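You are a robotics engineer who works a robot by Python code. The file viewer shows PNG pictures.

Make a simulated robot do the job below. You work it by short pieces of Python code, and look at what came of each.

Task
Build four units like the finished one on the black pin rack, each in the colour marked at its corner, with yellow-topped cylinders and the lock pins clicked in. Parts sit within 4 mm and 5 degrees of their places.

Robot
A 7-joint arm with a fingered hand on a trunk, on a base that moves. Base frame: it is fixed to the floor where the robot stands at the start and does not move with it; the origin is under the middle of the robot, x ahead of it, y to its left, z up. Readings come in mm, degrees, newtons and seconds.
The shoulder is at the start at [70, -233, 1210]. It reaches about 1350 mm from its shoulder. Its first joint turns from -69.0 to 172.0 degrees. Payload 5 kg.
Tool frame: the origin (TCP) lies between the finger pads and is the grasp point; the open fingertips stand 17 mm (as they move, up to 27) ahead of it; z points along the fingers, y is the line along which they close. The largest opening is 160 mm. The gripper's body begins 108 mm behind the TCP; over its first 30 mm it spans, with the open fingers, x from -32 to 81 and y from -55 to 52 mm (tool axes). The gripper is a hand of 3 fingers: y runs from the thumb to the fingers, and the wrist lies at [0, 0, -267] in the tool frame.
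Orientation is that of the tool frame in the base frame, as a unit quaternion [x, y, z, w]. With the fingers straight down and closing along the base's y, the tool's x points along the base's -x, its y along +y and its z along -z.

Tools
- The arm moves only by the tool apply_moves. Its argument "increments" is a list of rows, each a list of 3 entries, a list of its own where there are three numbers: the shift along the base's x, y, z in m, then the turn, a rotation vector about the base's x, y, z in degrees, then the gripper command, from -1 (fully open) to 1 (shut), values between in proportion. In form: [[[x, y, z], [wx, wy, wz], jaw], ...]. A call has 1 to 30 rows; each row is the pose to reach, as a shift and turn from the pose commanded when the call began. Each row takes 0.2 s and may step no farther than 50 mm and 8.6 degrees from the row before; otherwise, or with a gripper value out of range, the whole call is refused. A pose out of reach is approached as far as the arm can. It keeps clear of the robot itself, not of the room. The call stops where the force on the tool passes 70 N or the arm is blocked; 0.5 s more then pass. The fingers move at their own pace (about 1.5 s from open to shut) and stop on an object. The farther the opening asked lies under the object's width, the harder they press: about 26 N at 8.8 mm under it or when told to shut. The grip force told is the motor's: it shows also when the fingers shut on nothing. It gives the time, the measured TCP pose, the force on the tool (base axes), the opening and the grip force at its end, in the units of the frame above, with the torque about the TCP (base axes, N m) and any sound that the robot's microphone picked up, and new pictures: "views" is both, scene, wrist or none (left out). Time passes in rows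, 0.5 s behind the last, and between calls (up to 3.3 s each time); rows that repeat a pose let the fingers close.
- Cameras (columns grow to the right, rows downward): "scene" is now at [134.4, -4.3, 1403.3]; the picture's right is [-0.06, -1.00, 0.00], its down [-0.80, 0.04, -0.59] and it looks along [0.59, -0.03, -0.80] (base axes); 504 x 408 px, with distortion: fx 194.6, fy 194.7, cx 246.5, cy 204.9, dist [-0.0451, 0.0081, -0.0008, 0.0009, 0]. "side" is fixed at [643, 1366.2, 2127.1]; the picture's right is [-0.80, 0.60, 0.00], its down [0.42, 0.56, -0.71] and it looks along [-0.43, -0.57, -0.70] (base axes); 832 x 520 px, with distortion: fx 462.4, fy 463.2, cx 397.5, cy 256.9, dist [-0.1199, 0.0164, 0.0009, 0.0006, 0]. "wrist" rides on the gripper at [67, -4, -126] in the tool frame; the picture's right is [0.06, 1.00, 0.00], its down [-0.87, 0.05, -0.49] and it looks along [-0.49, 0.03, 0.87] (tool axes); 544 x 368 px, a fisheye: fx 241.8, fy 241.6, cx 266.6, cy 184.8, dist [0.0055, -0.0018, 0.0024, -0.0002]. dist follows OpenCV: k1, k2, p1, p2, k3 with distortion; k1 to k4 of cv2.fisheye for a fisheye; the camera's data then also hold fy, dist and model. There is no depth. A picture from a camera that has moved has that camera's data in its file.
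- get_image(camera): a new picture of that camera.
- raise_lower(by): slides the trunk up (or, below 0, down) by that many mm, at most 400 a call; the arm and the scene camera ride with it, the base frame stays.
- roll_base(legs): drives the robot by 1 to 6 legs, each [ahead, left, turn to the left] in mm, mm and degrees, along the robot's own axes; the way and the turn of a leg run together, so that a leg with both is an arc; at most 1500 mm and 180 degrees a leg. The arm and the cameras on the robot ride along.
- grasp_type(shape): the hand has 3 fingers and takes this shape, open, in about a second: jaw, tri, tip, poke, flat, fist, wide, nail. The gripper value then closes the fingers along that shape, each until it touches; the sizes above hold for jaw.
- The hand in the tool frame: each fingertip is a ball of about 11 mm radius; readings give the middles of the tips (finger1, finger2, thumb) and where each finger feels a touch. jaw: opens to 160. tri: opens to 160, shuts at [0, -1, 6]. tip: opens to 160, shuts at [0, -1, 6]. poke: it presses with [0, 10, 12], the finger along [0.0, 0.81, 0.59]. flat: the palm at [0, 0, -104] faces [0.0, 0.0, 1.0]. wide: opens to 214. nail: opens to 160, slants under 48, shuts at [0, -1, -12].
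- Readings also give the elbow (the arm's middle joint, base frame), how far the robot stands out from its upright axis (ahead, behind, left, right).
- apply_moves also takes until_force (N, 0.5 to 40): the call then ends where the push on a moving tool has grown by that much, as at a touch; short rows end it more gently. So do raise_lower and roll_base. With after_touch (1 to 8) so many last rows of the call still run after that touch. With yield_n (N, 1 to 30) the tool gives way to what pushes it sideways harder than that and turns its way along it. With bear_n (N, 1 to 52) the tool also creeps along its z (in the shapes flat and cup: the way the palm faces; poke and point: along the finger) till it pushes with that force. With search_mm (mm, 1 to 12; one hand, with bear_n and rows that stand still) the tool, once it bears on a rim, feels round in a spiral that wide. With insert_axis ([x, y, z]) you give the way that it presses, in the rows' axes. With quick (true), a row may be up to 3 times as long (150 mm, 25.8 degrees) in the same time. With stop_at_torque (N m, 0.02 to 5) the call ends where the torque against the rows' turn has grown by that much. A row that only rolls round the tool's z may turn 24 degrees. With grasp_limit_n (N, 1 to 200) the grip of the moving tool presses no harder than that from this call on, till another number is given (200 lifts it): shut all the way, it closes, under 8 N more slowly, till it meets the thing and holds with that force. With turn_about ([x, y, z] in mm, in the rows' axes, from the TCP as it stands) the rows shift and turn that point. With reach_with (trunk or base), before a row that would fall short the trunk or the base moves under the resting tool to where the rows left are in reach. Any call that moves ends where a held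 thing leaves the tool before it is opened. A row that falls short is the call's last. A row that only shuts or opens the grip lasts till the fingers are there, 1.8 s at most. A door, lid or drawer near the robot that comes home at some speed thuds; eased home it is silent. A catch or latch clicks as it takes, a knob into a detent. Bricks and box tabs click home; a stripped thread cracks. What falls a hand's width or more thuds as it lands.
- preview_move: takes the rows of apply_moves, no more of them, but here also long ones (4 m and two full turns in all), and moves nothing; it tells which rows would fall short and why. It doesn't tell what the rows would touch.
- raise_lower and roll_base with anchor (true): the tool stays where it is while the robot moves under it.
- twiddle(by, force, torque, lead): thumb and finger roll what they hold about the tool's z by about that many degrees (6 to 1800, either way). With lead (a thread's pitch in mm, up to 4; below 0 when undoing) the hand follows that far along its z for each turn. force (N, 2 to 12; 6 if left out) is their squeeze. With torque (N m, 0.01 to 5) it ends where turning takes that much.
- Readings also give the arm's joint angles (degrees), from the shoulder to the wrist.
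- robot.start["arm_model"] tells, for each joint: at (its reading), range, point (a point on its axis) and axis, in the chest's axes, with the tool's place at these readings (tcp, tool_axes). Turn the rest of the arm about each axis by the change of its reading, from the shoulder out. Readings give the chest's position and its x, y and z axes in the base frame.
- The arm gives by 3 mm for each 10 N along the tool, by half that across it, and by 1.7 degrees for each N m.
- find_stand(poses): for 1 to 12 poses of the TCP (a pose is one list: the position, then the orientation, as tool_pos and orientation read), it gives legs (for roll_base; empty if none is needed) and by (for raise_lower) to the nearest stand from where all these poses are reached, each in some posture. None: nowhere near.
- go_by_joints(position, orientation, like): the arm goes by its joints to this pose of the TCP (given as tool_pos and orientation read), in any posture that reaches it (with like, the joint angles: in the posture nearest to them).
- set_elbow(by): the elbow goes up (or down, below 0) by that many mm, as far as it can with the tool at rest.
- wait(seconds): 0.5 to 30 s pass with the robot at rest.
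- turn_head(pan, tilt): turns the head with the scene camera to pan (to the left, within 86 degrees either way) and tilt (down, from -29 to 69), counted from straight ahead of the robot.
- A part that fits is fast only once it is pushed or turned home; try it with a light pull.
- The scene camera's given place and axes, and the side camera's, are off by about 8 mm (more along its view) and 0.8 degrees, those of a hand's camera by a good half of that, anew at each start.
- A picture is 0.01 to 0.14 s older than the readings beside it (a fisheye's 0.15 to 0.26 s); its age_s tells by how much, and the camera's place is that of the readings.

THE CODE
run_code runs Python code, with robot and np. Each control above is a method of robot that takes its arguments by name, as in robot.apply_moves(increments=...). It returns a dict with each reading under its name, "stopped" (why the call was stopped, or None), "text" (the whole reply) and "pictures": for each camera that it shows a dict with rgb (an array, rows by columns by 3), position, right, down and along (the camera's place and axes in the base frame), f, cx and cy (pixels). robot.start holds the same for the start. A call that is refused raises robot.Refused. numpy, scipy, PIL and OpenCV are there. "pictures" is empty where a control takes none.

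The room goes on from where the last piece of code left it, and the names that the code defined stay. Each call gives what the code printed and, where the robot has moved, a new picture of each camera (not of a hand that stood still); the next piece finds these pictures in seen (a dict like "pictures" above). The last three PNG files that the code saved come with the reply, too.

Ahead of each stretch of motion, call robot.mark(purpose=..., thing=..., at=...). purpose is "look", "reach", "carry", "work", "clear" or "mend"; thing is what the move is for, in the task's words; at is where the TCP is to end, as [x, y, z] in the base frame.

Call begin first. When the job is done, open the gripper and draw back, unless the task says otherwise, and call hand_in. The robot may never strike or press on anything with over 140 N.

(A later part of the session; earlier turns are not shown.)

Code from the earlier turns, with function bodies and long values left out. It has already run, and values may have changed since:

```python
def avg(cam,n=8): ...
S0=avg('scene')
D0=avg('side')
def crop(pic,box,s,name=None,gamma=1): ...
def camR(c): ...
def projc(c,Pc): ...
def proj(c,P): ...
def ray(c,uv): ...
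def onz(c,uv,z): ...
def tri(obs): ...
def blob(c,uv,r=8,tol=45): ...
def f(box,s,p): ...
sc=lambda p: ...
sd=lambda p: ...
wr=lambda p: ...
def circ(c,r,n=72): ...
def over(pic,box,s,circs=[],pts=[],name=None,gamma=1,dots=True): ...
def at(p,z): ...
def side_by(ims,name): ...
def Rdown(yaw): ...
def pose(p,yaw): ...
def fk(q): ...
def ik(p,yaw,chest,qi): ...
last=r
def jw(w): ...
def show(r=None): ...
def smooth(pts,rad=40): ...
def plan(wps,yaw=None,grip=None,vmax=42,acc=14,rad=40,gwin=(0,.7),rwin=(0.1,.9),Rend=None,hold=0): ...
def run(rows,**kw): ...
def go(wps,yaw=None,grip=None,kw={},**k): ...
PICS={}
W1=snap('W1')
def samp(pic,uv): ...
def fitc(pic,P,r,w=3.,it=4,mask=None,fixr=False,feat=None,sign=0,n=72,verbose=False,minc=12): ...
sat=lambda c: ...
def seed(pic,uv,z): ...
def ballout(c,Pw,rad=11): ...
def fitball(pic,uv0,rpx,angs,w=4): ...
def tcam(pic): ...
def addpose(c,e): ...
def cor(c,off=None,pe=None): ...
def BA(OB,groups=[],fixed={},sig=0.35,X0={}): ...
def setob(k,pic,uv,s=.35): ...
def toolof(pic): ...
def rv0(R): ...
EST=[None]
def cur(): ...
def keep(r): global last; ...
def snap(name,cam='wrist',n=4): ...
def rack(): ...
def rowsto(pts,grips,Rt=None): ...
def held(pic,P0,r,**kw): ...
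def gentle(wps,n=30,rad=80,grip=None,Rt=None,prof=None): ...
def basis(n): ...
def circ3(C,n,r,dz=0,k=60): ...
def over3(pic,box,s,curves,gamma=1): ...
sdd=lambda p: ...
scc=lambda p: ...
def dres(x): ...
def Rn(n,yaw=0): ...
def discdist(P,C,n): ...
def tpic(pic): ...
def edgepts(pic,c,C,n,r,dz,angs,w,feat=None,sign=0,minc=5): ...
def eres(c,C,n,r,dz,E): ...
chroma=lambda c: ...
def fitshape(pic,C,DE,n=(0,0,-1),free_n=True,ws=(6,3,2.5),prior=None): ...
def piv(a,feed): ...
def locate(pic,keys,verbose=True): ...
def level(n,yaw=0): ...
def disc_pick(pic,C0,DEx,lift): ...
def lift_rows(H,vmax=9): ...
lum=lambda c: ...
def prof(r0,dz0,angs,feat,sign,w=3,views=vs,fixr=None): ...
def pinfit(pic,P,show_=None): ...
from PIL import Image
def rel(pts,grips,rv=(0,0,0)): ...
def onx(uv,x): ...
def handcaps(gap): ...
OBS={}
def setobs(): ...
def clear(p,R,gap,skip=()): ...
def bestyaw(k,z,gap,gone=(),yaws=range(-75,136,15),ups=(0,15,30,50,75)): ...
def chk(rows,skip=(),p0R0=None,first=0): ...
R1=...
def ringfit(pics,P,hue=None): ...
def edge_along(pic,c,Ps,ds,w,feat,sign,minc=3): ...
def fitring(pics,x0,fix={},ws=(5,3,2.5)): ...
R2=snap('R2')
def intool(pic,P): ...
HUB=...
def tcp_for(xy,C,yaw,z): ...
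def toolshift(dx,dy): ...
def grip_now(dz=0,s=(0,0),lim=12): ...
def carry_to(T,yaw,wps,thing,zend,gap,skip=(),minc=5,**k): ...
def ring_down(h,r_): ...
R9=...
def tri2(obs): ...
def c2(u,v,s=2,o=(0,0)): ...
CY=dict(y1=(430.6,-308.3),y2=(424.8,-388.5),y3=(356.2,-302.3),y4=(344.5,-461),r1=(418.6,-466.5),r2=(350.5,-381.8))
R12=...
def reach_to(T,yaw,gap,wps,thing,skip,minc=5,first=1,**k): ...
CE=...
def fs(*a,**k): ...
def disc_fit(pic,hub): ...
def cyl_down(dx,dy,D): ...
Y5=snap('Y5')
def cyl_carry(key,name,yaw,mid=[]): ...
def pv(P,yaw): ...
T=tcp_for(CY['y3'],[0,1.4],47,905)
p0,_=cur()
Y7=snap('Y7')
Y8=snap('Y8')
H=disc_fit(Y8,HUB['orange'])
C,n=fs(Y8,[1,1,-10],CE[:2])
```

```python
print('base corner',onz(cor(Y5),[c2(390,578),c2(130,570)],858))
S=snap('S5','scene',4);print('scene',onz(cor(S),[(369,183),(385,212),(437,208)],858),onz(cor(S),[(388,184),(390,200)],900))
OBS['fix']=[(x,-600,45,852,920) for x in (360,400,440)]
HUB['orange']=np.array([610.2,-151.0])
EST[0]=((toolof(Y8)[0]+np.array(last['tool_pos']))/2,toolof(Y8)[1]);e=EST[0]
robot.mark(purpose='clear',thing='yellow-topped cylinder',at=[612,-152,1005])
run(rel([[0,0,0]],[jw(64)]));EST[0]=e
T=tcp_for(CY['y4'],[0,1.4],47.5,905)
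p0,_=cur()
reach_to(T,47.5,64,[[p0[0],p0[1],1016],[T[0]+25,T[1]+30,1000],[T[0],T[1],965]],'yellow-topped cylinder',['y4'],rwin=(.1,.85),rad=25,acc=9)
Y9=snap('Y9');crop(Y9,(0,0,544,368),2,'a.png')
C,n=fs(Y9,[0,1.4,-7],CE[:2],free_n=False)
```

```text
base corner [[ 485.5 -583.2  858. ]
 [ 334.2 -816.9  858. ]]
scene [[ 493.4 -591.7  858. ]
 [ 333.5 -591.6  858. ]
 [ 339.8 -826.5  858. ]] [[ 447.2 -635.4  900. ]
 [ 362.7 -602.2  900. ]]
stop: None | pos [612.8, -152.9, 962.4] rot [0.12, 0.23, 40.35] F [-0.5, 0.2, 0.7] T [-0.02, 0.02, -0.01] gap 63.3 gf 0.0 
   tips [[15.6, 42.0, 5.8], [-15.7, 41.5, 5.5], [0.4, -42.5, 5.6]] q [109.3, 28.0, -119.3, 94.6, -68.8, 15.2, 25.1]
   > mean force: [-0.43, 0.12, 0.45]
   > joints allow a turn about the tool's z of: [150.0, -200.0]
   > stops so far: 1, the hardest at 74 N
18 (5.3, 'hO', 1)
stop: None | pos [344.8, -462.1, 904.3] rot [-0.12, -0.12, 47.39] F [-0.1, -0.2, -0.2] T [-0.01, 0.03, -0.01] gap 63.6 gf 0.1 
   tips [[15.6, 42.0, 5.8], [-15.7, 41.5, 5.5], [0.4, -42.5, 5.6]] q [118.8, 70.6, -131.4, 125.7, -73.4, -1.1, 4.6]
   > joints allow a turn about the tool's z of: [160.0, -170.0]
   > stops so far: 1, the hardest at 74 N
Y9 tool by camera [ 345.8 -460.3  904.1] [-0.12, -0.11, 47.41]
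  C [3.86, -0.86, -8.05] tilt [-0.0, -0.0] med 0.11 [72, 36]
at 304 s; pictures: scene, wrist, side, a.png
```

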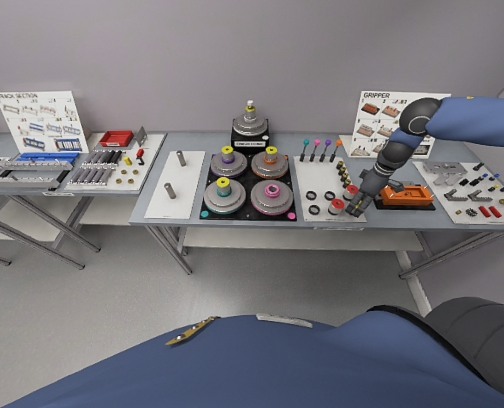

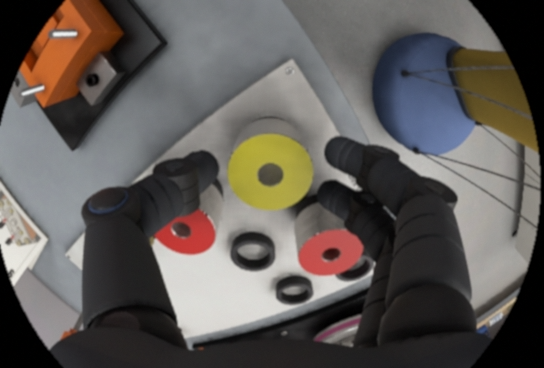

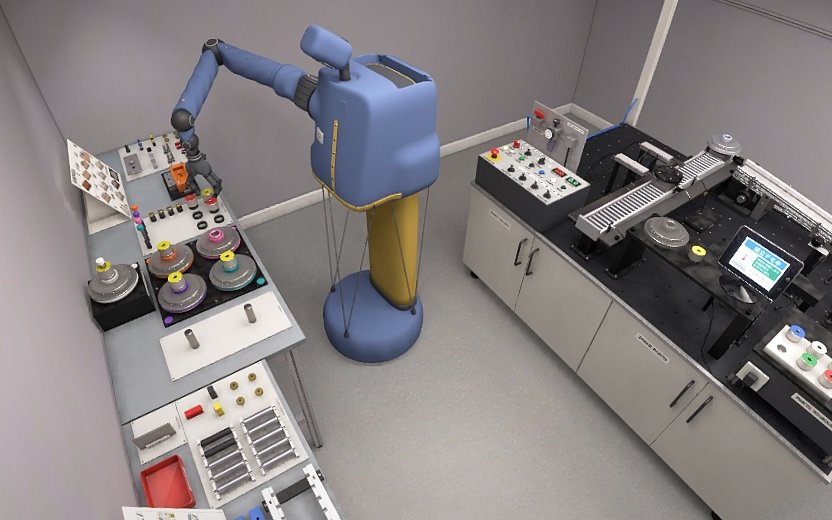

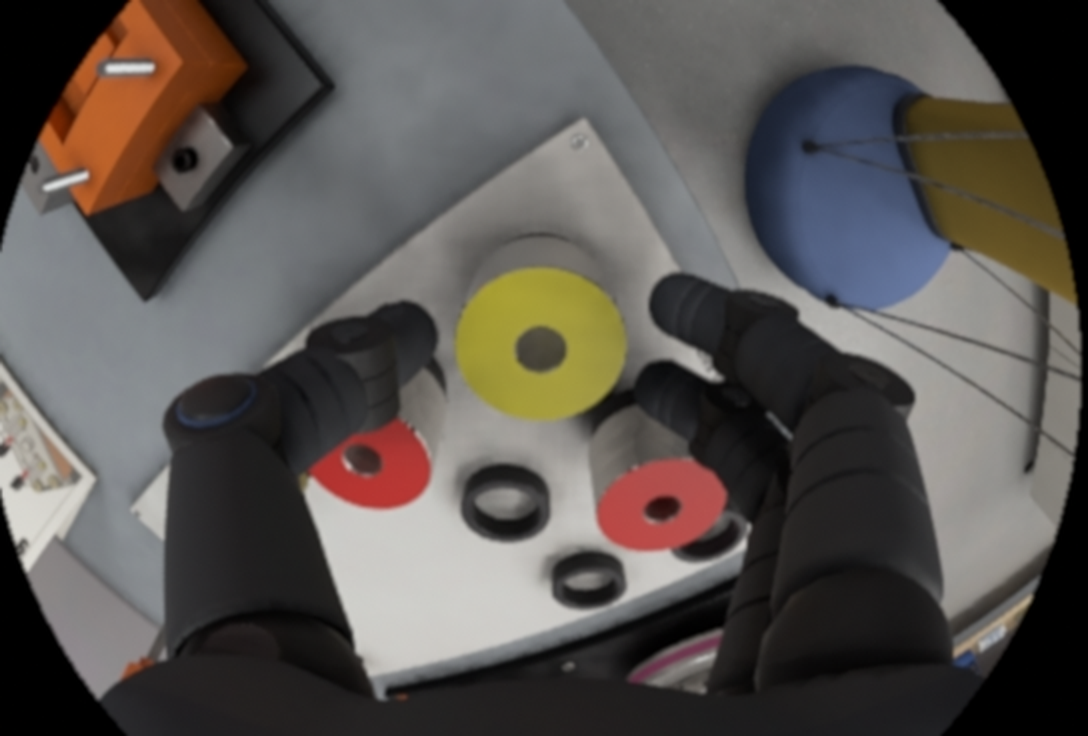

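```python
s=toolshift(3.6,-2.1)
e=((toolof(Y9)[0]+np.array(last['tool_pos']))/2+s,toolof(Y9)[1])
run(rel([s],jw(58)));EST[0]=e
P,H,C,n=cyl_carry('y4','pink',15)
```

```text
stop: None | pos [343.0, -465.5, 904.7] rot [-0.12, -0.12, 47.39] F [0.2, -0.1, -0.1] T [0.02, 0.01, -0.01] gap 55.2 gf 0.1 
   tips [[15.1, 38.0, 6.4], [-14.6, 38.1, 5.9], [-0.3, -36.4, 3.8]] q [119.0, 71.2, -131.3, 125.7, -73.7, -1.1, 4.0]
   > joints allow a turn about the tool's z of: [170.0, -170.0]
   > stops so far: 1, the hardest at 74 N
stop: None | pos [343.2, -465.3, 904.5] rot [-0.12, -0.12, 47.39] F [-0.3, -1.1, 0.4] T [-0.02, 0.0, -0.03] gap 41.4 gf 26.1 
   tips [[14.8, 30.5, 6.2], [-14.6, 30.9, 5.9], [0.5, -32.2, 4.4]] q [118.9, 71.1, -131.3, 125.7, -73.7, -1.1, 4.1]
   > mean force: [-0.05, 0.11, 0.11]
   > touch: [[11.0, 24.2, 6.0], [-10.9, 24.9, 6.1], [-1.5, -22.7, 3.2]]
   > joints allow a turn about the tool's z of: [170.0, -170.0]
   > stops so far: 1, the hardest at 74 N
19 (14.1, 'y4', 0)
stop: None | pos [416.5, -135.9, 988.8] rot [-0.11, -0.11, 14.82] F [-0.6, 0.9, -2.3] T [0.01, 0.01, 0.02] gap 41.1 gf 26.1 
   tips [[14.8, 30.5, 6.2], [-14.6, 30.9, 5.9], [0.4, -30.9, 4.0]] q [113.8, 34.8, -115.7, 123.6, -70.0, 9.5, 71.6]
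   > mean force: [0.03, 0.1, -1.94]
   > touch: [[10.8, 24.3, 6.0], [-11.5, 24.8, 6.5], [-1.4, -23.6, 4.1]]
   > joints allow a turn about the tool's z of: [100.0, -240.0]
   > stops so far: 1, the hardest at 74 N
Y_pink tool by camera [ 417.  -135.5  989.5] [-0.09, -0.08, 14.82]
  hub in tool [-0.24, -0.3, 54.06] expected [0.19, 0.89, 54.17] med 0.09 [89]
  C [0.47, 1.25, -9.5] tilt [0.05, 0.47] med 0.12 [72, 36]
  C [0.44, 1.23, -9.44] tilt [0.0, 0.0] med 0.14 [72, 36]
at 310 s; pictures: scene, wrist, side, a.png
```

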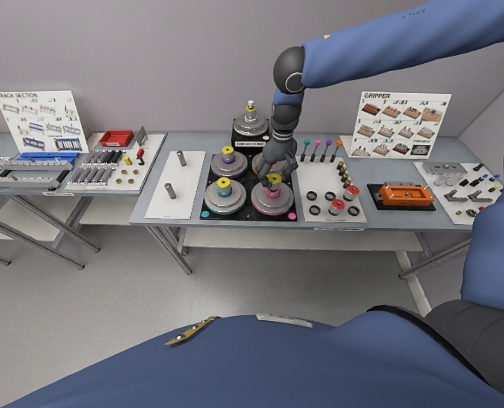

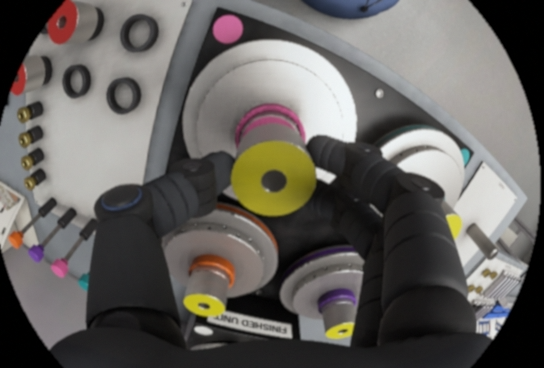

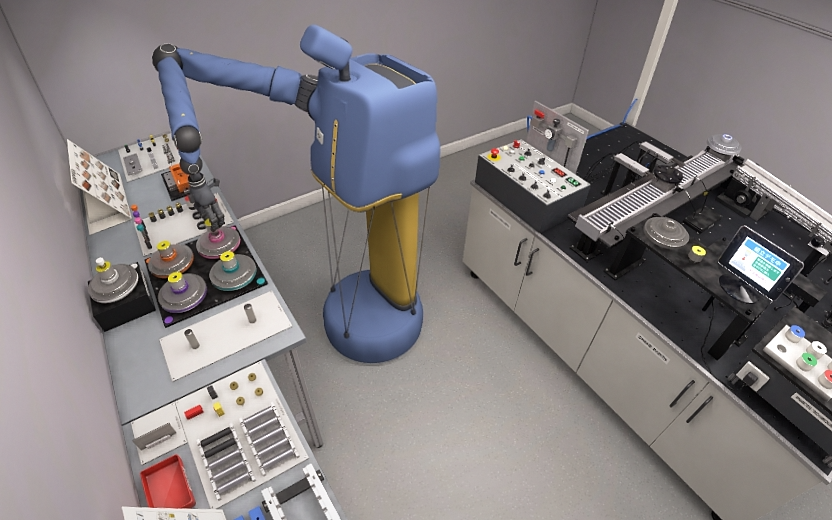

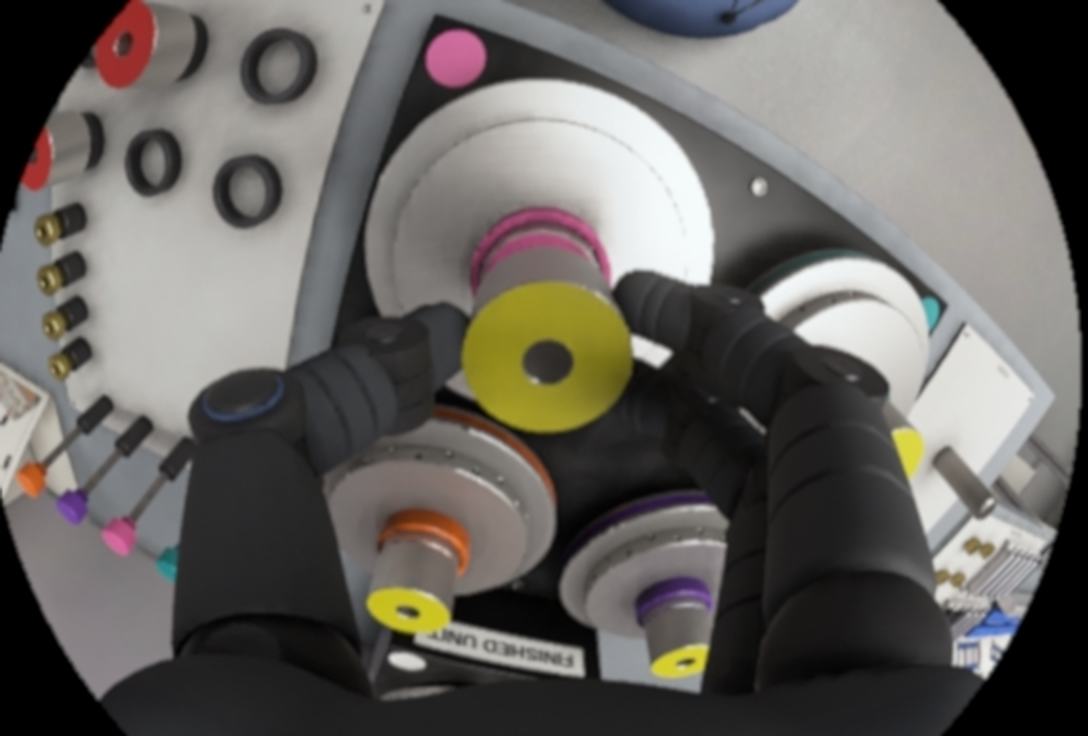

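```python
cyl_down(-.6,-1.5,26.7)
Y10=snap('Y10')
H=disc_fit(Y10,HUB['pink']);C,n=fs(Y10,[.5,1.2,-9.5],CE[:2]);print('top over hub',H[2]-C[2])
print(toolof(Y10)[0]+toolof(Y10)[1].apply(H),np.array(last['tool_pos'])+toolof(Y10)[1].apply(H))
OBS['hK'].append((*HUB['pink'],24.5,935,973))
best=[]
for k,p in list(PICS.items())+[('S0',S0),('D0',D0)]:
    try:
        c=cor(p);uv=proj(c,[[821,-68,1060]])[0];d=np.linalg.norm(c['position']-[821,-68,1060]);H_,W_=p['rgb'].shape[:2]
        if 5<uv[0]<W_-5 and 5<uv[1]<H_-40 and (np.array([821,-68,1060])-c['position'])@c['along']>0: best.append((round(d/c['f'],2),k,np.round(uv)))
    except Exception as e: pass
print(sorted(best,key=lambda t:t[0])[:10])
crop(R12,(65,0,175,185),6,'a.png')
```

```text
stop: stopped in row 9: the force on the tool changed by as much as was asked; the commanded pose now lies on the row's line, as far along as the tool got | pos [417.3, -137.8, 962.4] rot [0.0, -0.11, 14.82] F [-1.4, 0.1, 1.8] T [0.11, 0.01, -0.02] gap 41.0 gf 25.6 
   tips [[14.8, 30.5, 6.2], [-14.6, 30.9, 5.9], [0.4, -30.9, 4.0]] q [112.0, 34.6, -117.0, 123.1, -68.6, 7.2, 71.0]
   > touch: [[11.1, 23.9, 6.2], [-11.5, 25.1, 5.7], [-0.5, -23.1, 3.0]]
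   > joints allow a turn about the tool's z of: [100.0, -240.0]
   > stops so far: 1, the hardest at 74 N
   > stopped in row 9: the force on the tool changed by as much as was asked; the commanded pose now lies on the row's line, as far along as the tool got
Y10 tool by camera [ 418.3 -137.2  963.6] [0.08, -0.14, 14.86]
  hub in tool [0.77, 1.84, 27.1] expected [0.99, 2.71, 28.28] med 0.09 [89]
  C [0.77, 1.06, -9.78] tilt [-1.6, -0.3] med 0.14 [72, 36]
top over hub 36.881530504367305
[ 417.1 -135.6  936.5] [ 416.1 -136.2  935.3]
[(np.float64(3.1), 'W1', array([100., 310.])), (np.float64(3.88), 'D1', array([102., 264.])), (np.float64(3.88), 'D2', array([102., 264.])), (np.float64(3.88), 'D3', array([102., 264.])), (np.float64(3.88), 'D4', array([102., 264.])), (np.float64(3.88), 'D0', array([102., 264.])), (np.float64(3.98), 'S0', array([255., 107.])), (np.float64(5.14), 'S1', array([251., 103.])), (np.float64(5.15), 'S2', array([251., 104.])), (np.float64(5.15), 'S3', array([251., 104.]))]
at 313 s; pictures: scene, wrist, side, a.png
```

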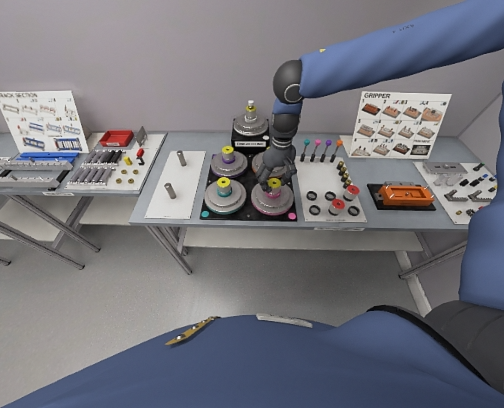

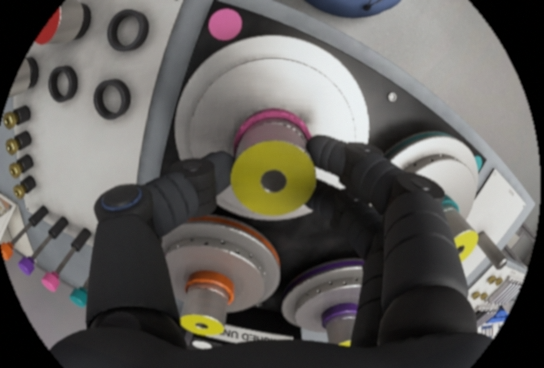

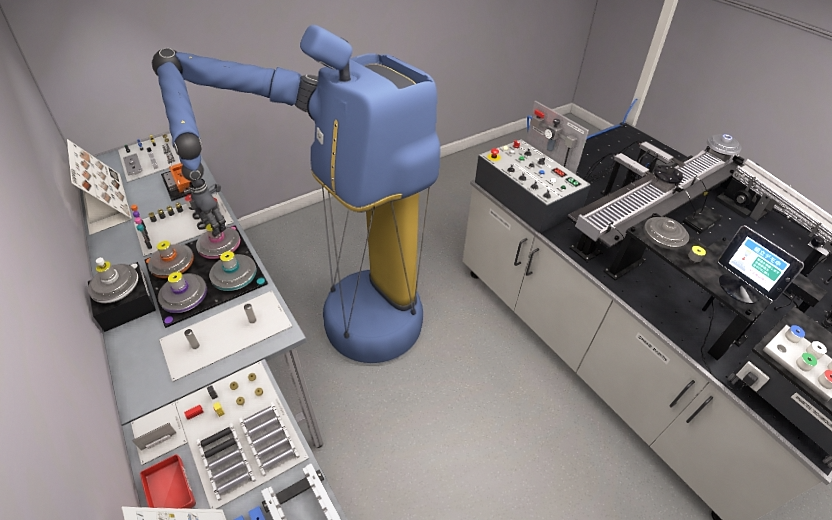

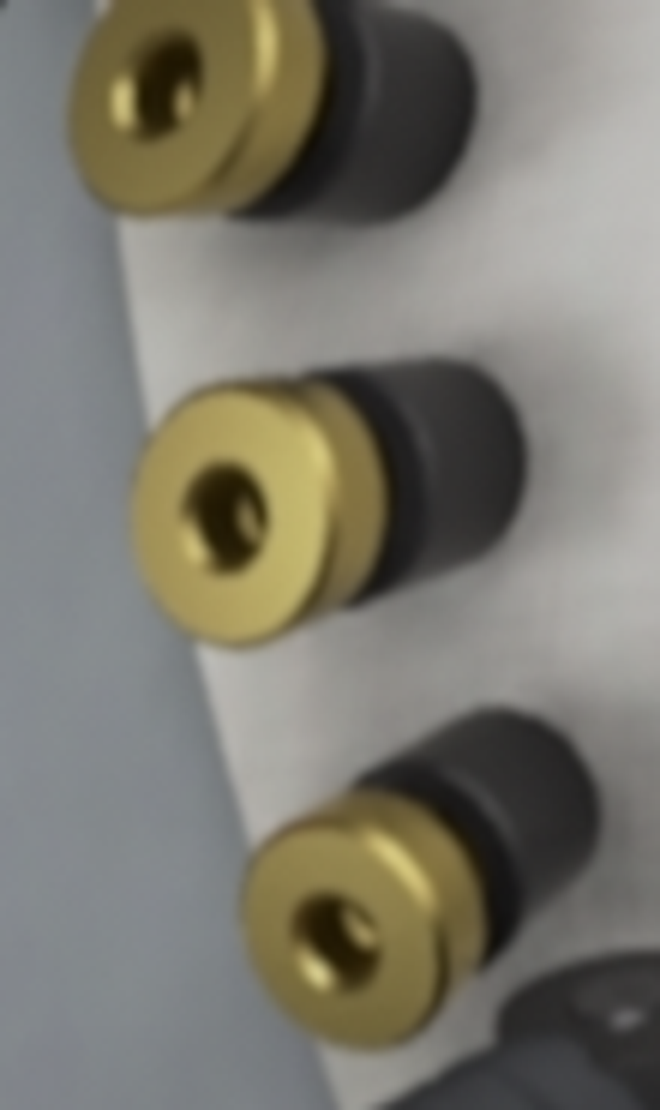

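```python
o=(65,0)
obs={'b3':[(R12,c2(157,87,6,o)),(R9,c2(126,260,4,(150,200))),(R2,c2(343,522,6,(0,140))),(Y5,c2(541,587))],
     'b2':[(R12,c2(224,518,6,o)),(R9,c2(262,381,4,(150,200))),(Y5,c2(589,617))],
     'b1':[(R12,c2(335,941,6,o)),(R9,c2(376,471,4,(150,200))),(Y5,c2(629,642))],
     'b4':[(R2,c2(163,292,6,(0,140))),(R1,c2(117,329)),(Y5,c2(484,550)),(Y7,c2(47,227))]}
for k,v in obs.items(): print(k,tri2(v))
cs=[]
for k in ['b1','b2','b3']:
    P_=tri2(obs[k])[0];P_=onz(cor(R12),[obs[k][0][1]],894.5).ravel();print(k,P_)
    cs+=[(P_,11),(P_,4.3),(P_-[0,0,7],11),(P_-[0,0,17],10),(P_-[0,0,38],10),(P_,.1),(P_,.1)]
over(R12,(65,0,175,185),6,circs=cs,name='a.png')
u,v=100,310
a=crop(W1,(u-30,v-30,u+30,v+25),12);b=crop(D0,(102-25,264-20,102+35,264+35),12);c_=crop(S0,(255-30,107-20,255+30,107+35),12)
im=Image.new('RGB',(a.width*3,a.height));[im.paste(x,(i*a.width,0)) for i,x in enumerate((a,b,c_))];im.save('b.png')
```

```text
b3 (array([ 501.9, -461.8,  914.1]), [15.6, 2.0, 17.5, 5.3])
b2 (array([ 520.9, -455.4,  925.2]), [4.4, 5.9, 3.7])
b1 (array([ 548.2, -455.7,  927.3]), [4.4, 5.3, 2.6])
b4 (array([ 477.4, -477.5,  896.5]), [0.6, 1.1, 1.3, 0.9])
b1 [ 556.4 -487.8  894.5]
b2 [ 516.  -484.5  894.5]
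b3 [ 475.7 -481.6  894.5]
at 313 s; pictures: a.png
```

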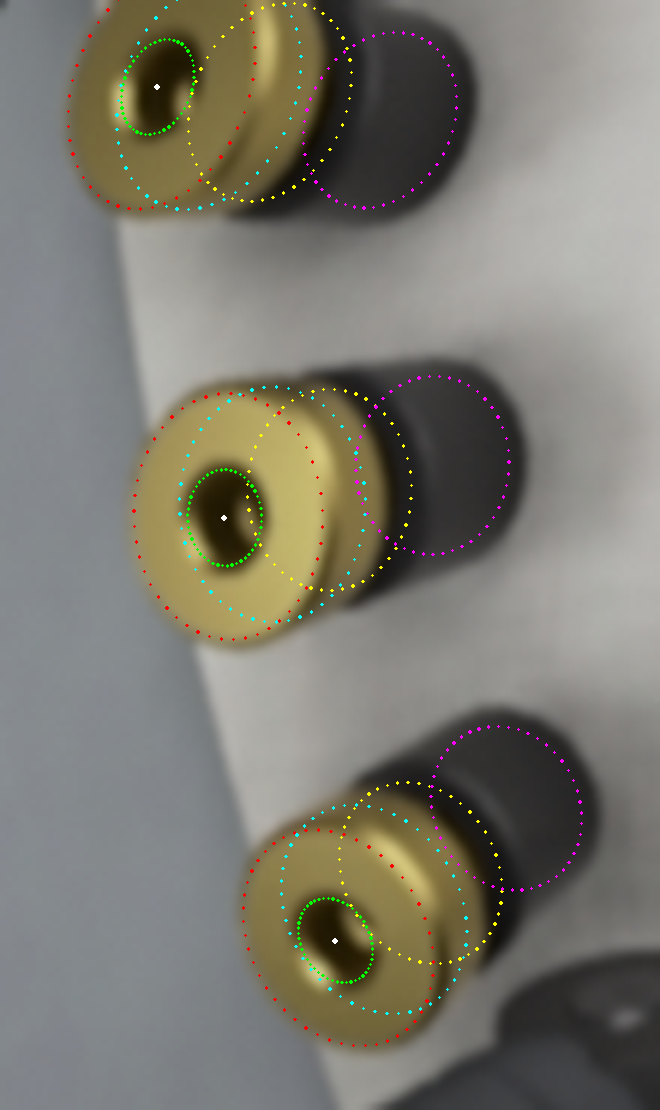

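```python
a=crop(W1,(100-25,310-30,100+25,310+25),10);b=crop(D0,(102-22,264-18,102+28,264+37),10);c_=crop(S0,(255-25,107-18,255+25,107+37),10)
im=Image.new('RGB',(1500,550));[im.paste(x,(i*500,0)) for i,x in enumerate((a,b,c_))];im.save('d.png')
P_=[477,-478.5,896]
over(R2,(0,140,120,270),7,circs=[(P_,11.8),(np.array(P_)-[0,0,9.5],11.8),(np.array(P_)-[0,0,19],11.5),(np.array(P_)-[0,0,19],6.5),(np.array(P_)-[0,0,39.5],11.5)],name='e.png')
```

```text
at 313 s; pictures: d.png, e.png
```

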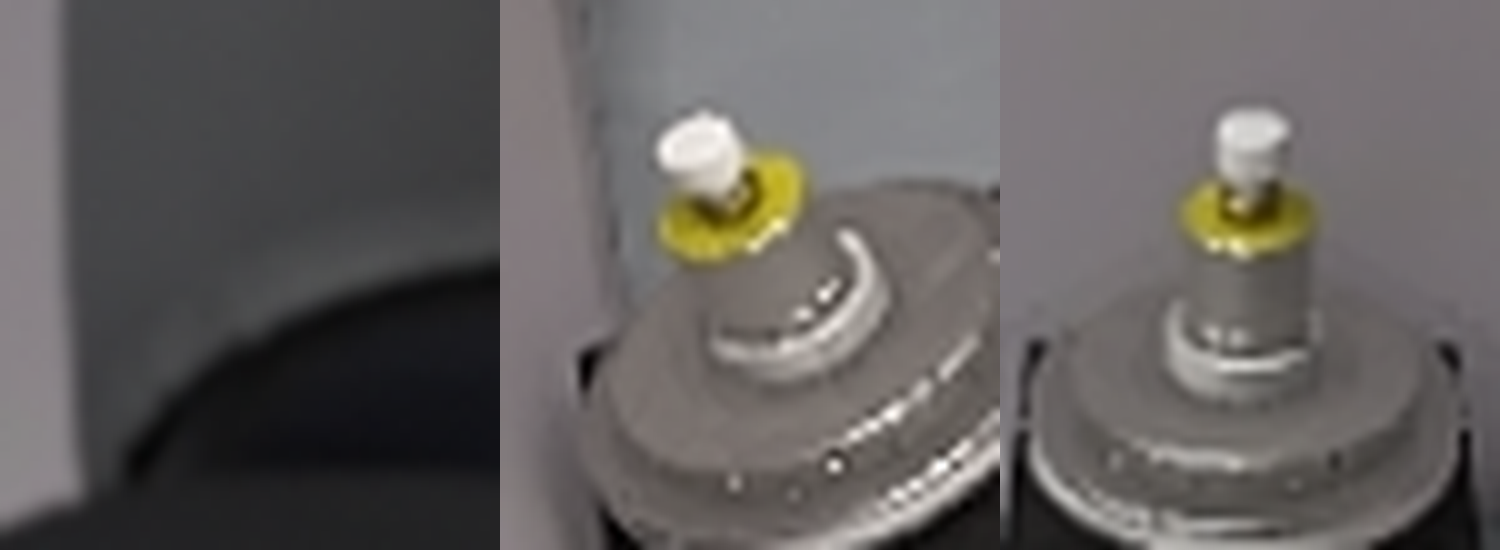

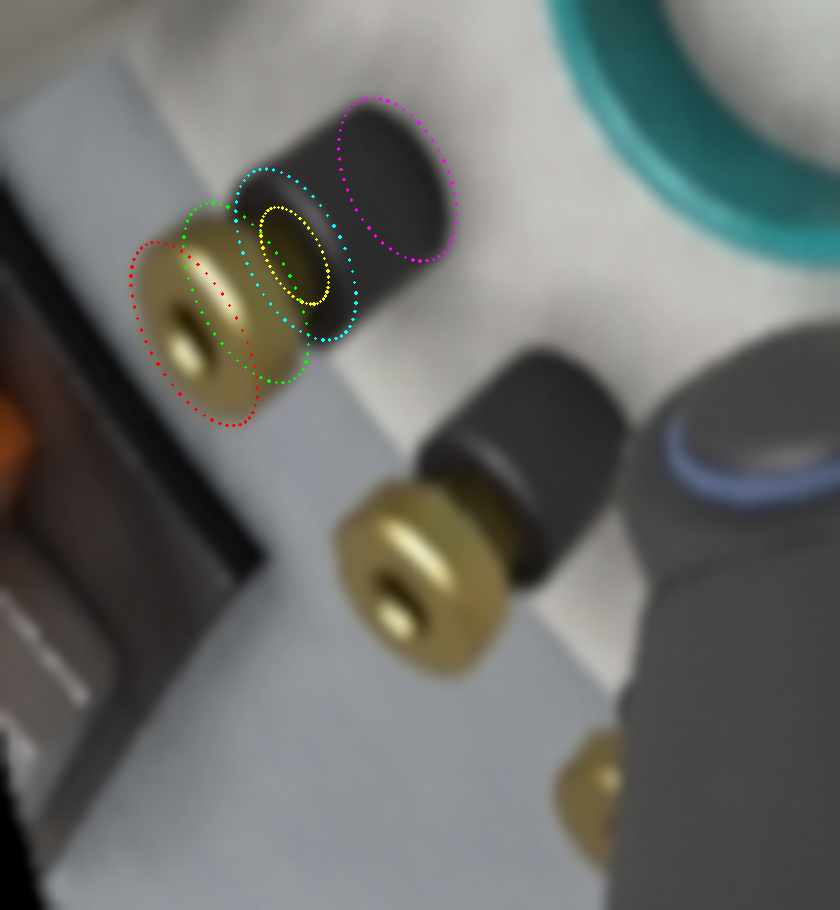

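```python
SL=dict(b4=(476.7,-479.3),b3=(516.4,-482.8),b2=(556.2,-486.2),b1=(596,-489.5))
for k,p in SL.items(): OBS[k]=[(*p,11.8,855,896)]
HUB['pink']=np.array([416.7,-135.5])
def both(P):
    return ((toolof(P)[0]+np.array(last['tool_pos']))/2,toolof(P)[1])
e=both(Y10)
robot.mark(purpose='clear',thing='yellow-topped cylinder',at=[418,-137,1005])
run(rel([[0,0,0]],[jw(64)]));EST[0]=e
T=tcp_for(SL['b4'],[0,2.7],-3,897.5)
p0,_=cur()
reach_to(T,-3,38,[[p0[0],p0[1],1018],[T[0]-5,T[1]+40,1000],[T[0],T[1],950]],'brass sleeve',['b4'],rwin=(.1,.8),gwin=(.2,.7),rad=25,acc=9,hold=2)
B1=snap('SB1');crop(B1,(0,0,544,368),2,'a.png');crop(B1,(220,110,330,220),8,'b.png')
```

```text
stop: None | pos [417.4, -137.8, 962.2] rot [-0.11, -0.11, 14.82] F [-0.7, -0.3, -0.1] T [0.01, 0.02, -0.01] gap 63.1 gf 0.1 
   tips [[14.6, 42.2, 5.9], [-15.1, 43.3, 7.2], [0.1, -43.9, 5.5]] q [112.0, 34.5, -117.1, 123.1, -68.7, 7.2, 71.1]
   > mean force: [-0.21, 0.19, 0.61]
   > joints allow a turn about the tool's z of: [100.0, -240.0]
   > stops so far: 1, the hardest at 74 N
18 (6.7, 'hK', 1)
stop: None | pos [475.7, -480.6, 896.5] rot [-0.23, 0.34, -2.86] F [-0.2, 0.0, -0.2] T [0.0, 0.01, -0.01] gap 38.5 gf 0.0 
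   tips [[14.5, 29.6, 5.5], [-15.3, 28.7, 6.6], [-0.5, -30.9, 4.5]] q [113.1, 60.9, -128.5, 107.5, -70.0, 5.0, 47.1]
   > mean force: [0.08, -0.42, -0.04]
   > joints allow a turn about the tool's z of: [120.0, -220.0]
   > stops so far: 1, the hardest at 74 N
SB1 tool by camera [ 475.3 -481.3  897.5] [-0.06, 0.42, -2.94]
at 318 s; pictures: scene, wrist, side, a.png, b.png
```

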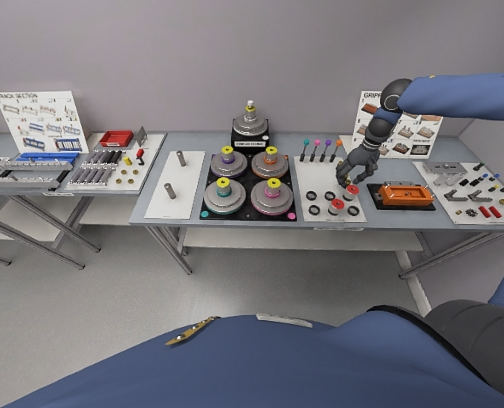

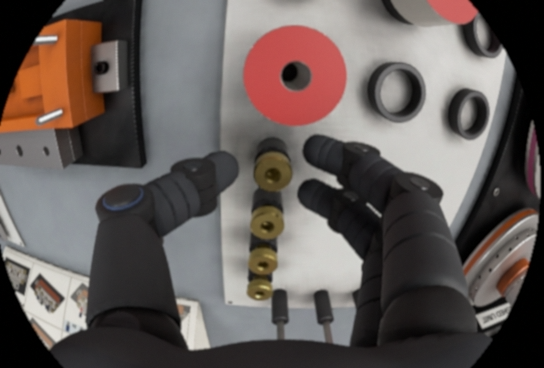

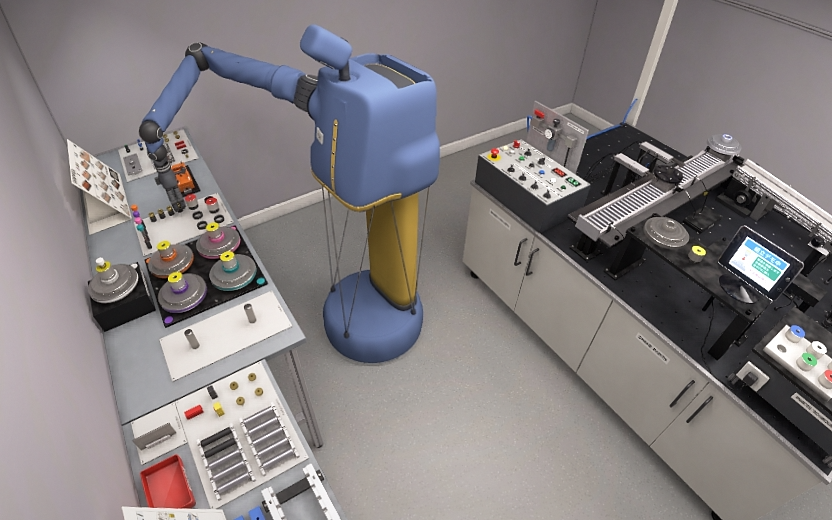

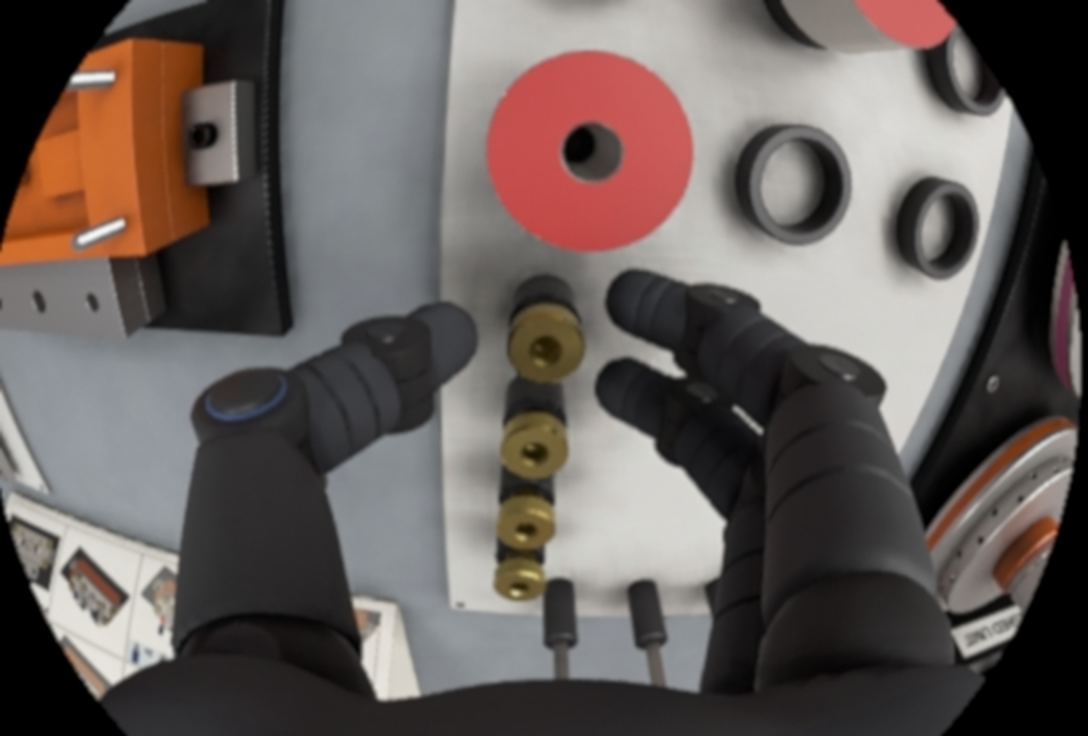

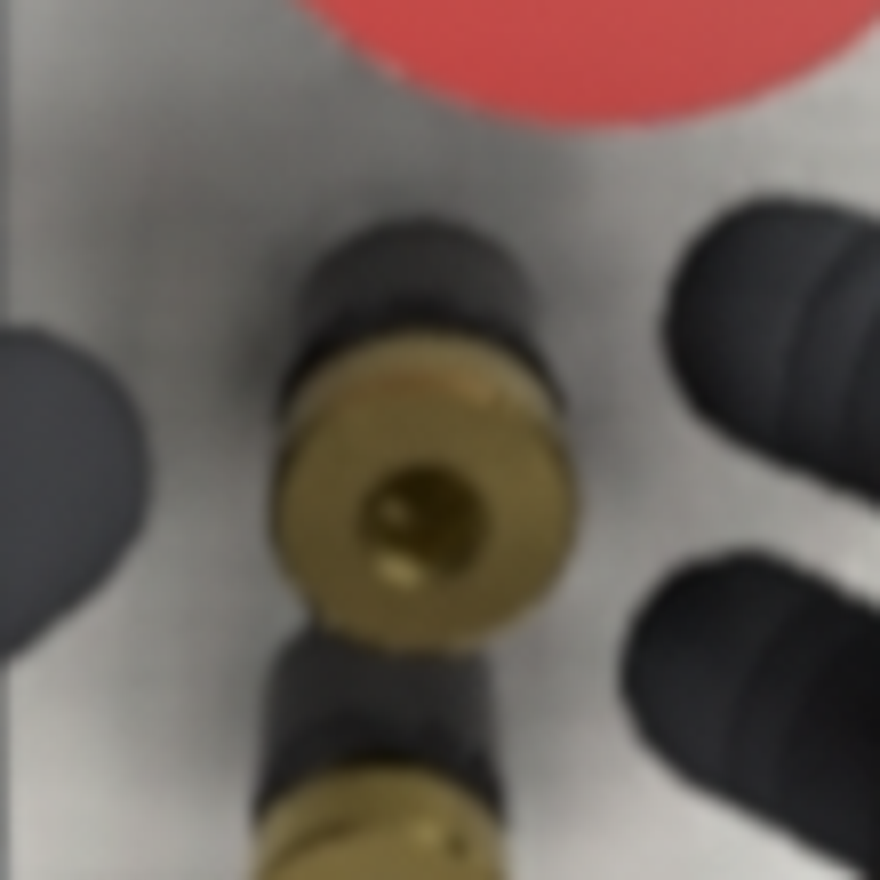

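```python
o=(65,0)
obs={'b4':[(B1,c2(425,522,8,(220,110))),(R12,c2(157,87,6,o)),(R2,c2(163,292,6,(0,140))),(R1,c2(117,329)),(Y5,c2(484,550)),(Y7,c2(47,227))],
     'b3':[(B1,c2(534,455)),(R12,c2(224,518,6,o)),(R9,c2(126,260,4,(150,200))),(R2,c2(343,522,6,(0,140))),(Y5,c2(541,587))],
     'b2':[(B1,c2(525,532)),(R12,c2(335,941,6,o)),(R9,c2(262,381,4,(150,200))),(Y5,c2(589,617))],
     'b1':[(B1,c2(519,588)),(R9,c2(376,471,4,(150,200))),(Y5,c2(629,642))]}
for k,v in obs.items(): print(k,tri2(v))
t=tpic(B1);ct_=cor(t)
for z in (0,1,2,3,4):
    Q=onz(ct_,[obs[k][0][1] for k in ['b4','b3','b2','b1']],z);print(z,np.round(Q[0],2),np.round(np.linalg.norm(np.diff(Q,axis=0),axis=1),2))
print('r1 top',fs(B1,[60,10,-15],[['out',24.05,0,np.arange(0,360,5.),sat,-1]],free_n=False,ws=(10,4,2.5)))
Q=onz(ct_,[obs['b4'][0][1]],2).ravel()
over(t,(240,130,310,200),12,circs=[(Q,11.5),(Q,4.9),(Q+[0,0,8],11.5),(Q+[0,0,19],11.5),(Q+[0,0,39],11.5)],name='a.png',gamma=.7)
```

```text
b4 (array([ 477.2, -479. ,  895.9]), [1.5, 1.4, 0.4, 1.5, 0.4, 2.2])
b3 (array([ 516.7, -483.2,  895.1]), [0.8, 0.8, 0.9, 0.9, 1.2])
b2 (array([ 556.6, -486.6,  894.6]), [1.4, 0.9, 0.7, 1.3])
b1 (array([ 597.2, -489.7,  894.2]), [1.0, 1.0, 0.6])
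0 [-0.3  1.1  0. ] [40.5 40.2 39.6]
1 [-0.8  1.2  1. ] [40.8 40.5 39.9]
2 [-1.3  1.2  2. ] [41.1 40.8 40.2]
3 [-1.8  1.3  3. ] [41.5 41.1 40.5]
4 [-2.3  1.3  4. ] [41.8 41.4 40.8]
  C [58.95, 7.38, -14.81] tilt [-0.0, 0.0] med 0.05 [72]
r1 top (array([ 58.9,   7.4, -14.8]), array([-0.,  0.]))
at 318 s; pictures: a.png
```

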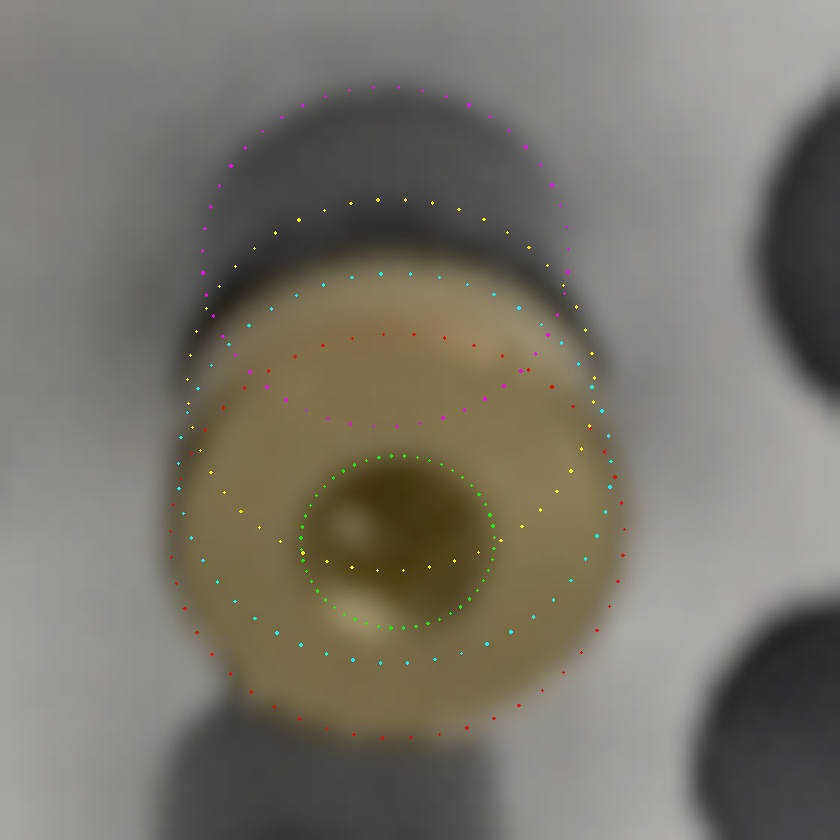

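```python
def sleeve_carry(key,name,yaw,s):
    e=both(PICS[list(PICS)[-1]]);e=(e[0]+s,e[1])
    run(rel([s],jw(28)));run(rel([[0,0,0]],1),grasp_limit_n=12);assert 10<last['finger_gap']<24,last['finger_gap']
    EST[0]=e;OBS[key]=[(*SL[key],11.8,855,878)]
    p0,_=cur();T=tcp_for(HUB[name],[0,2.8],yaw,1021.5)
    carry_to(T,yaw,[[p0[0],p0[1],1035],[T[0],T[1],1040]],'brass sleeve',990,18,hold=2,acc=8,rad=30,minc=2.5)
    P=snap('S_'+name,n=8);crop(P,(0,0,544,368),2,'a.png');crop(P,(230,90,320,200),9,'b.png',gamma=.8)
    H=disc_fit(P,HUB[name]);return P,H
P,H=sleeve_carry('b4','teal',-3,toolshift(-1,-1.5))
```

```text
stop: None | pos [475.8, -483.5, 896.2] rot [-0.11, 0.34, -2.86] F [0.4, -0.4, 0.2] T [0.02, 0.0, -0.02] gap 31.8 gf 7.8 
   tips [[14.8, 25.3, 5.7], [-15.8, 24.8, 6.0], [-0.2, -26.0, 3.7]] q [113.1, 61.0, -128.5, 107.4, -70.0, 5.0, 46.8]
   > joints allow a turn about the tool's z of: [120.0, -220.0]
   > stops so far: 1, the hardest at 74 N
stop: None | pos [477.1, -482.8, 897.1] rot [-0.11, 0.34, -2.86] F [0.9, 0.3, -0.7] T [-0.01, 0.0, 0.0] gap 12.2 gf 12.0 
   tips [[15.1, 14.9, 6.1], [-14.1, 16.1, 5.5], [-0.1, -16.4, 3.5]] q [113.1, 60.9, -128.5, 107.3, -70.0, 5.1, 46.8]
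   > mean force: [0.02, -0.05, 0.05]
   > touch: [[8.9, 9.7, 5.3], [-11.1, 10.0, 6.1], [1.6, -8.2, 4.3]]
   > joints allow a turn about the tool's z of: [120.0, -220.0]
   > stops so far: 1, the hardest at 74 N
25 (7.0, 'b4', 0)
stop: None | pos [433.4, 54.3, 1022.9] rot [0.0, -0.11, -2.86] F [0.3, -0.7, -1.0] T [0.03, 0.01, 0.03] gap 12.3 gf 12.2 
   tips [[15.1, 14.9, 6.1], [-14.1, 16.1, 5.5], [-0.1, -16.4, 3.5]] q [114.4, 15.4, -111.1, 113.2, -67.9, 15.7, 99.8]
   > mean force: [0.61, 0.16, -0.42]
   > touch: [[8.7, 9.8, 6.6], [-10.6, 10.2, 6.5], [0.3, -8.5, 4.6]]
   > joints allow a turn about the tool's z of: [70.0, -280.0]
   > stops so far: 1, the hardest at 74 N
S_teal tool by camera [ 435.    54.3 1022.8] [0.06, -0.13, -3.07]
  hub in tool [2.46, 3.98, 85.75] expected [2.77, 3.33, 87.46] med 0.06 [89]
at 326 s; pictures: scene, wrist, side, a.png, b.png
```

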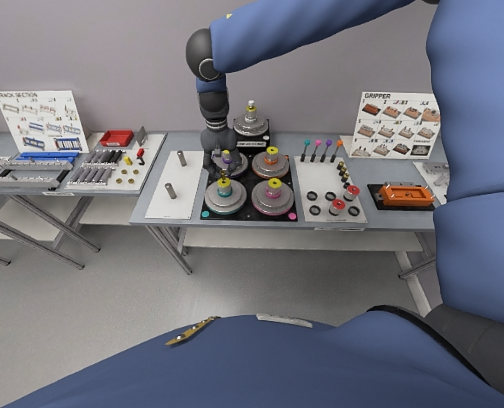

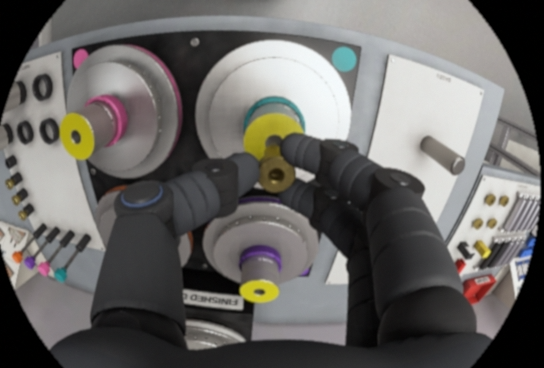

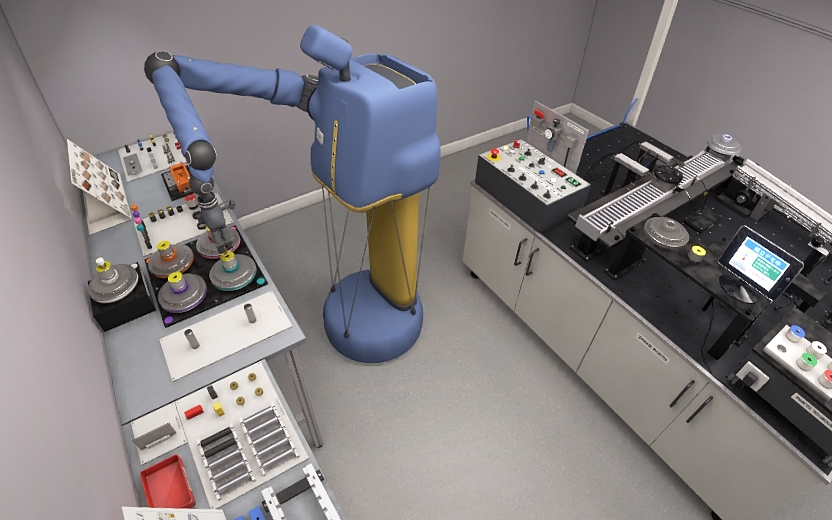

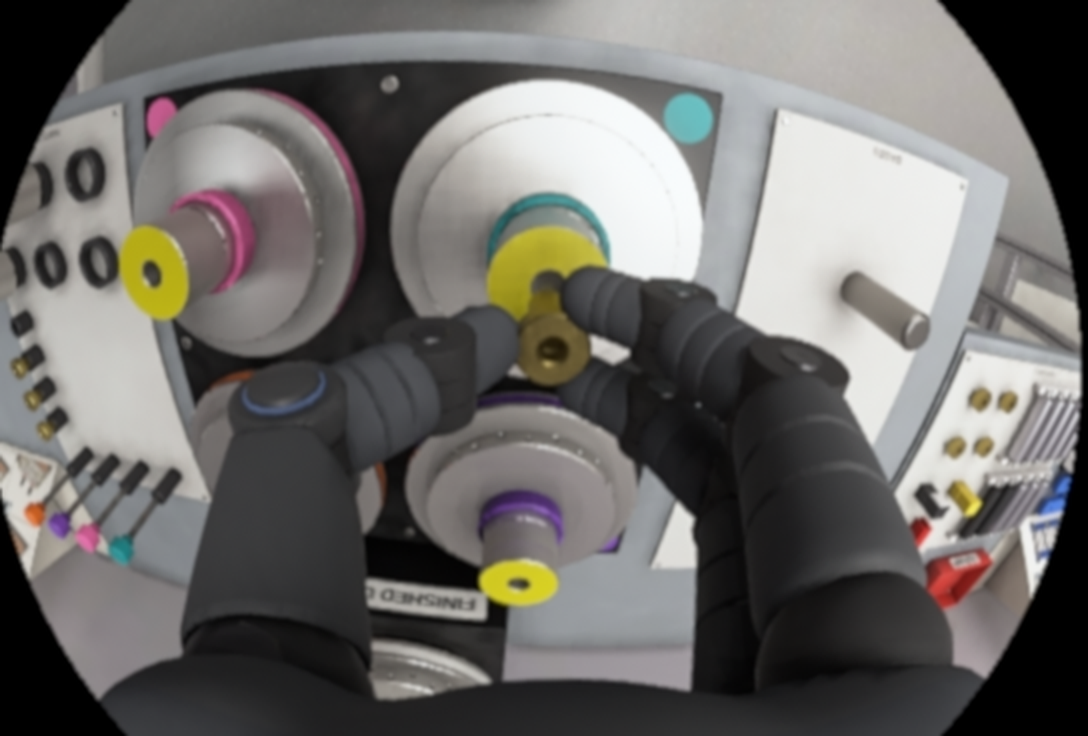

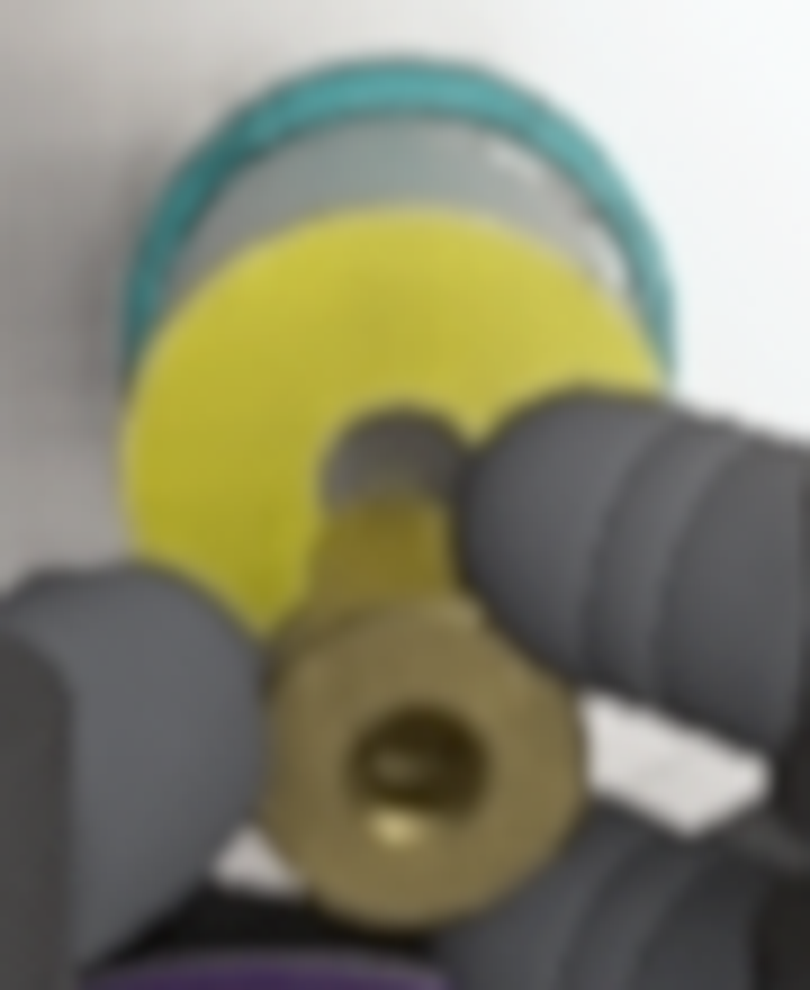

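```python
def cyltop_fit(P,H):
    p,R=toolof(P);n=R.inv().apply([0,0,1.]);n=n/-n[2]
    E=[['out',24.05,0,np.r_[np.arange(-105,55,4.)] if False else np.arange(-60,105,4.),sat,-1]]
    out=[]
    for a in (np.arange(-60,105,4.),np.arange(-104,61,4.)):
        C,nn,m,c=fitshape(P,H-[0,0,36.8],[['out',24.05,0,a,sat,-1]],n=n,free_n=False,ws=(4,3,2.5),prior=(H[2]-36.8,2));out.append((m,C))
    C=min(out,key=lambda t:t[0])[1];print('  cyl top',np.round(C,2).tolist(),[round(o[0],2) for o in out]);return C
K=cyltop_fit(P,H)
t=tpic(P);Q=fitc(t,[-1,3,1.5],4.9,w=2.5,feat=lum,sign=1,minc=3,verbose=True)[0]
cs=[(Q,4.9),(Q,12),(Q+[0,0,10],12),(Q+[0,0,39],6.3),(K,24.05),(K,7.3),(Q+[0,0,25],6.3)]
over(t,(250,120,305,200),14,circs=cs,name='a.png',gamma=.8)
crop(P,(250,120,305,200),14,'b.png',gamma=.8)
S=snap('S6','scene',12);u,v=proj(cor(S),[[433,57,1005]])[0];crop(S,(int(u)-20,int(v)-20,int(u)+20,int(v)+20),16,'c.png')
```

```text
cyl top [2.43, 2.84, 48.95] [np.float64(0.07), np.float64(0.04)]
fit [-0.5  3.3  1.5] 4.36 n 72 med 0.22
at 326 s; pictures: a.png, b.png, c.png
```

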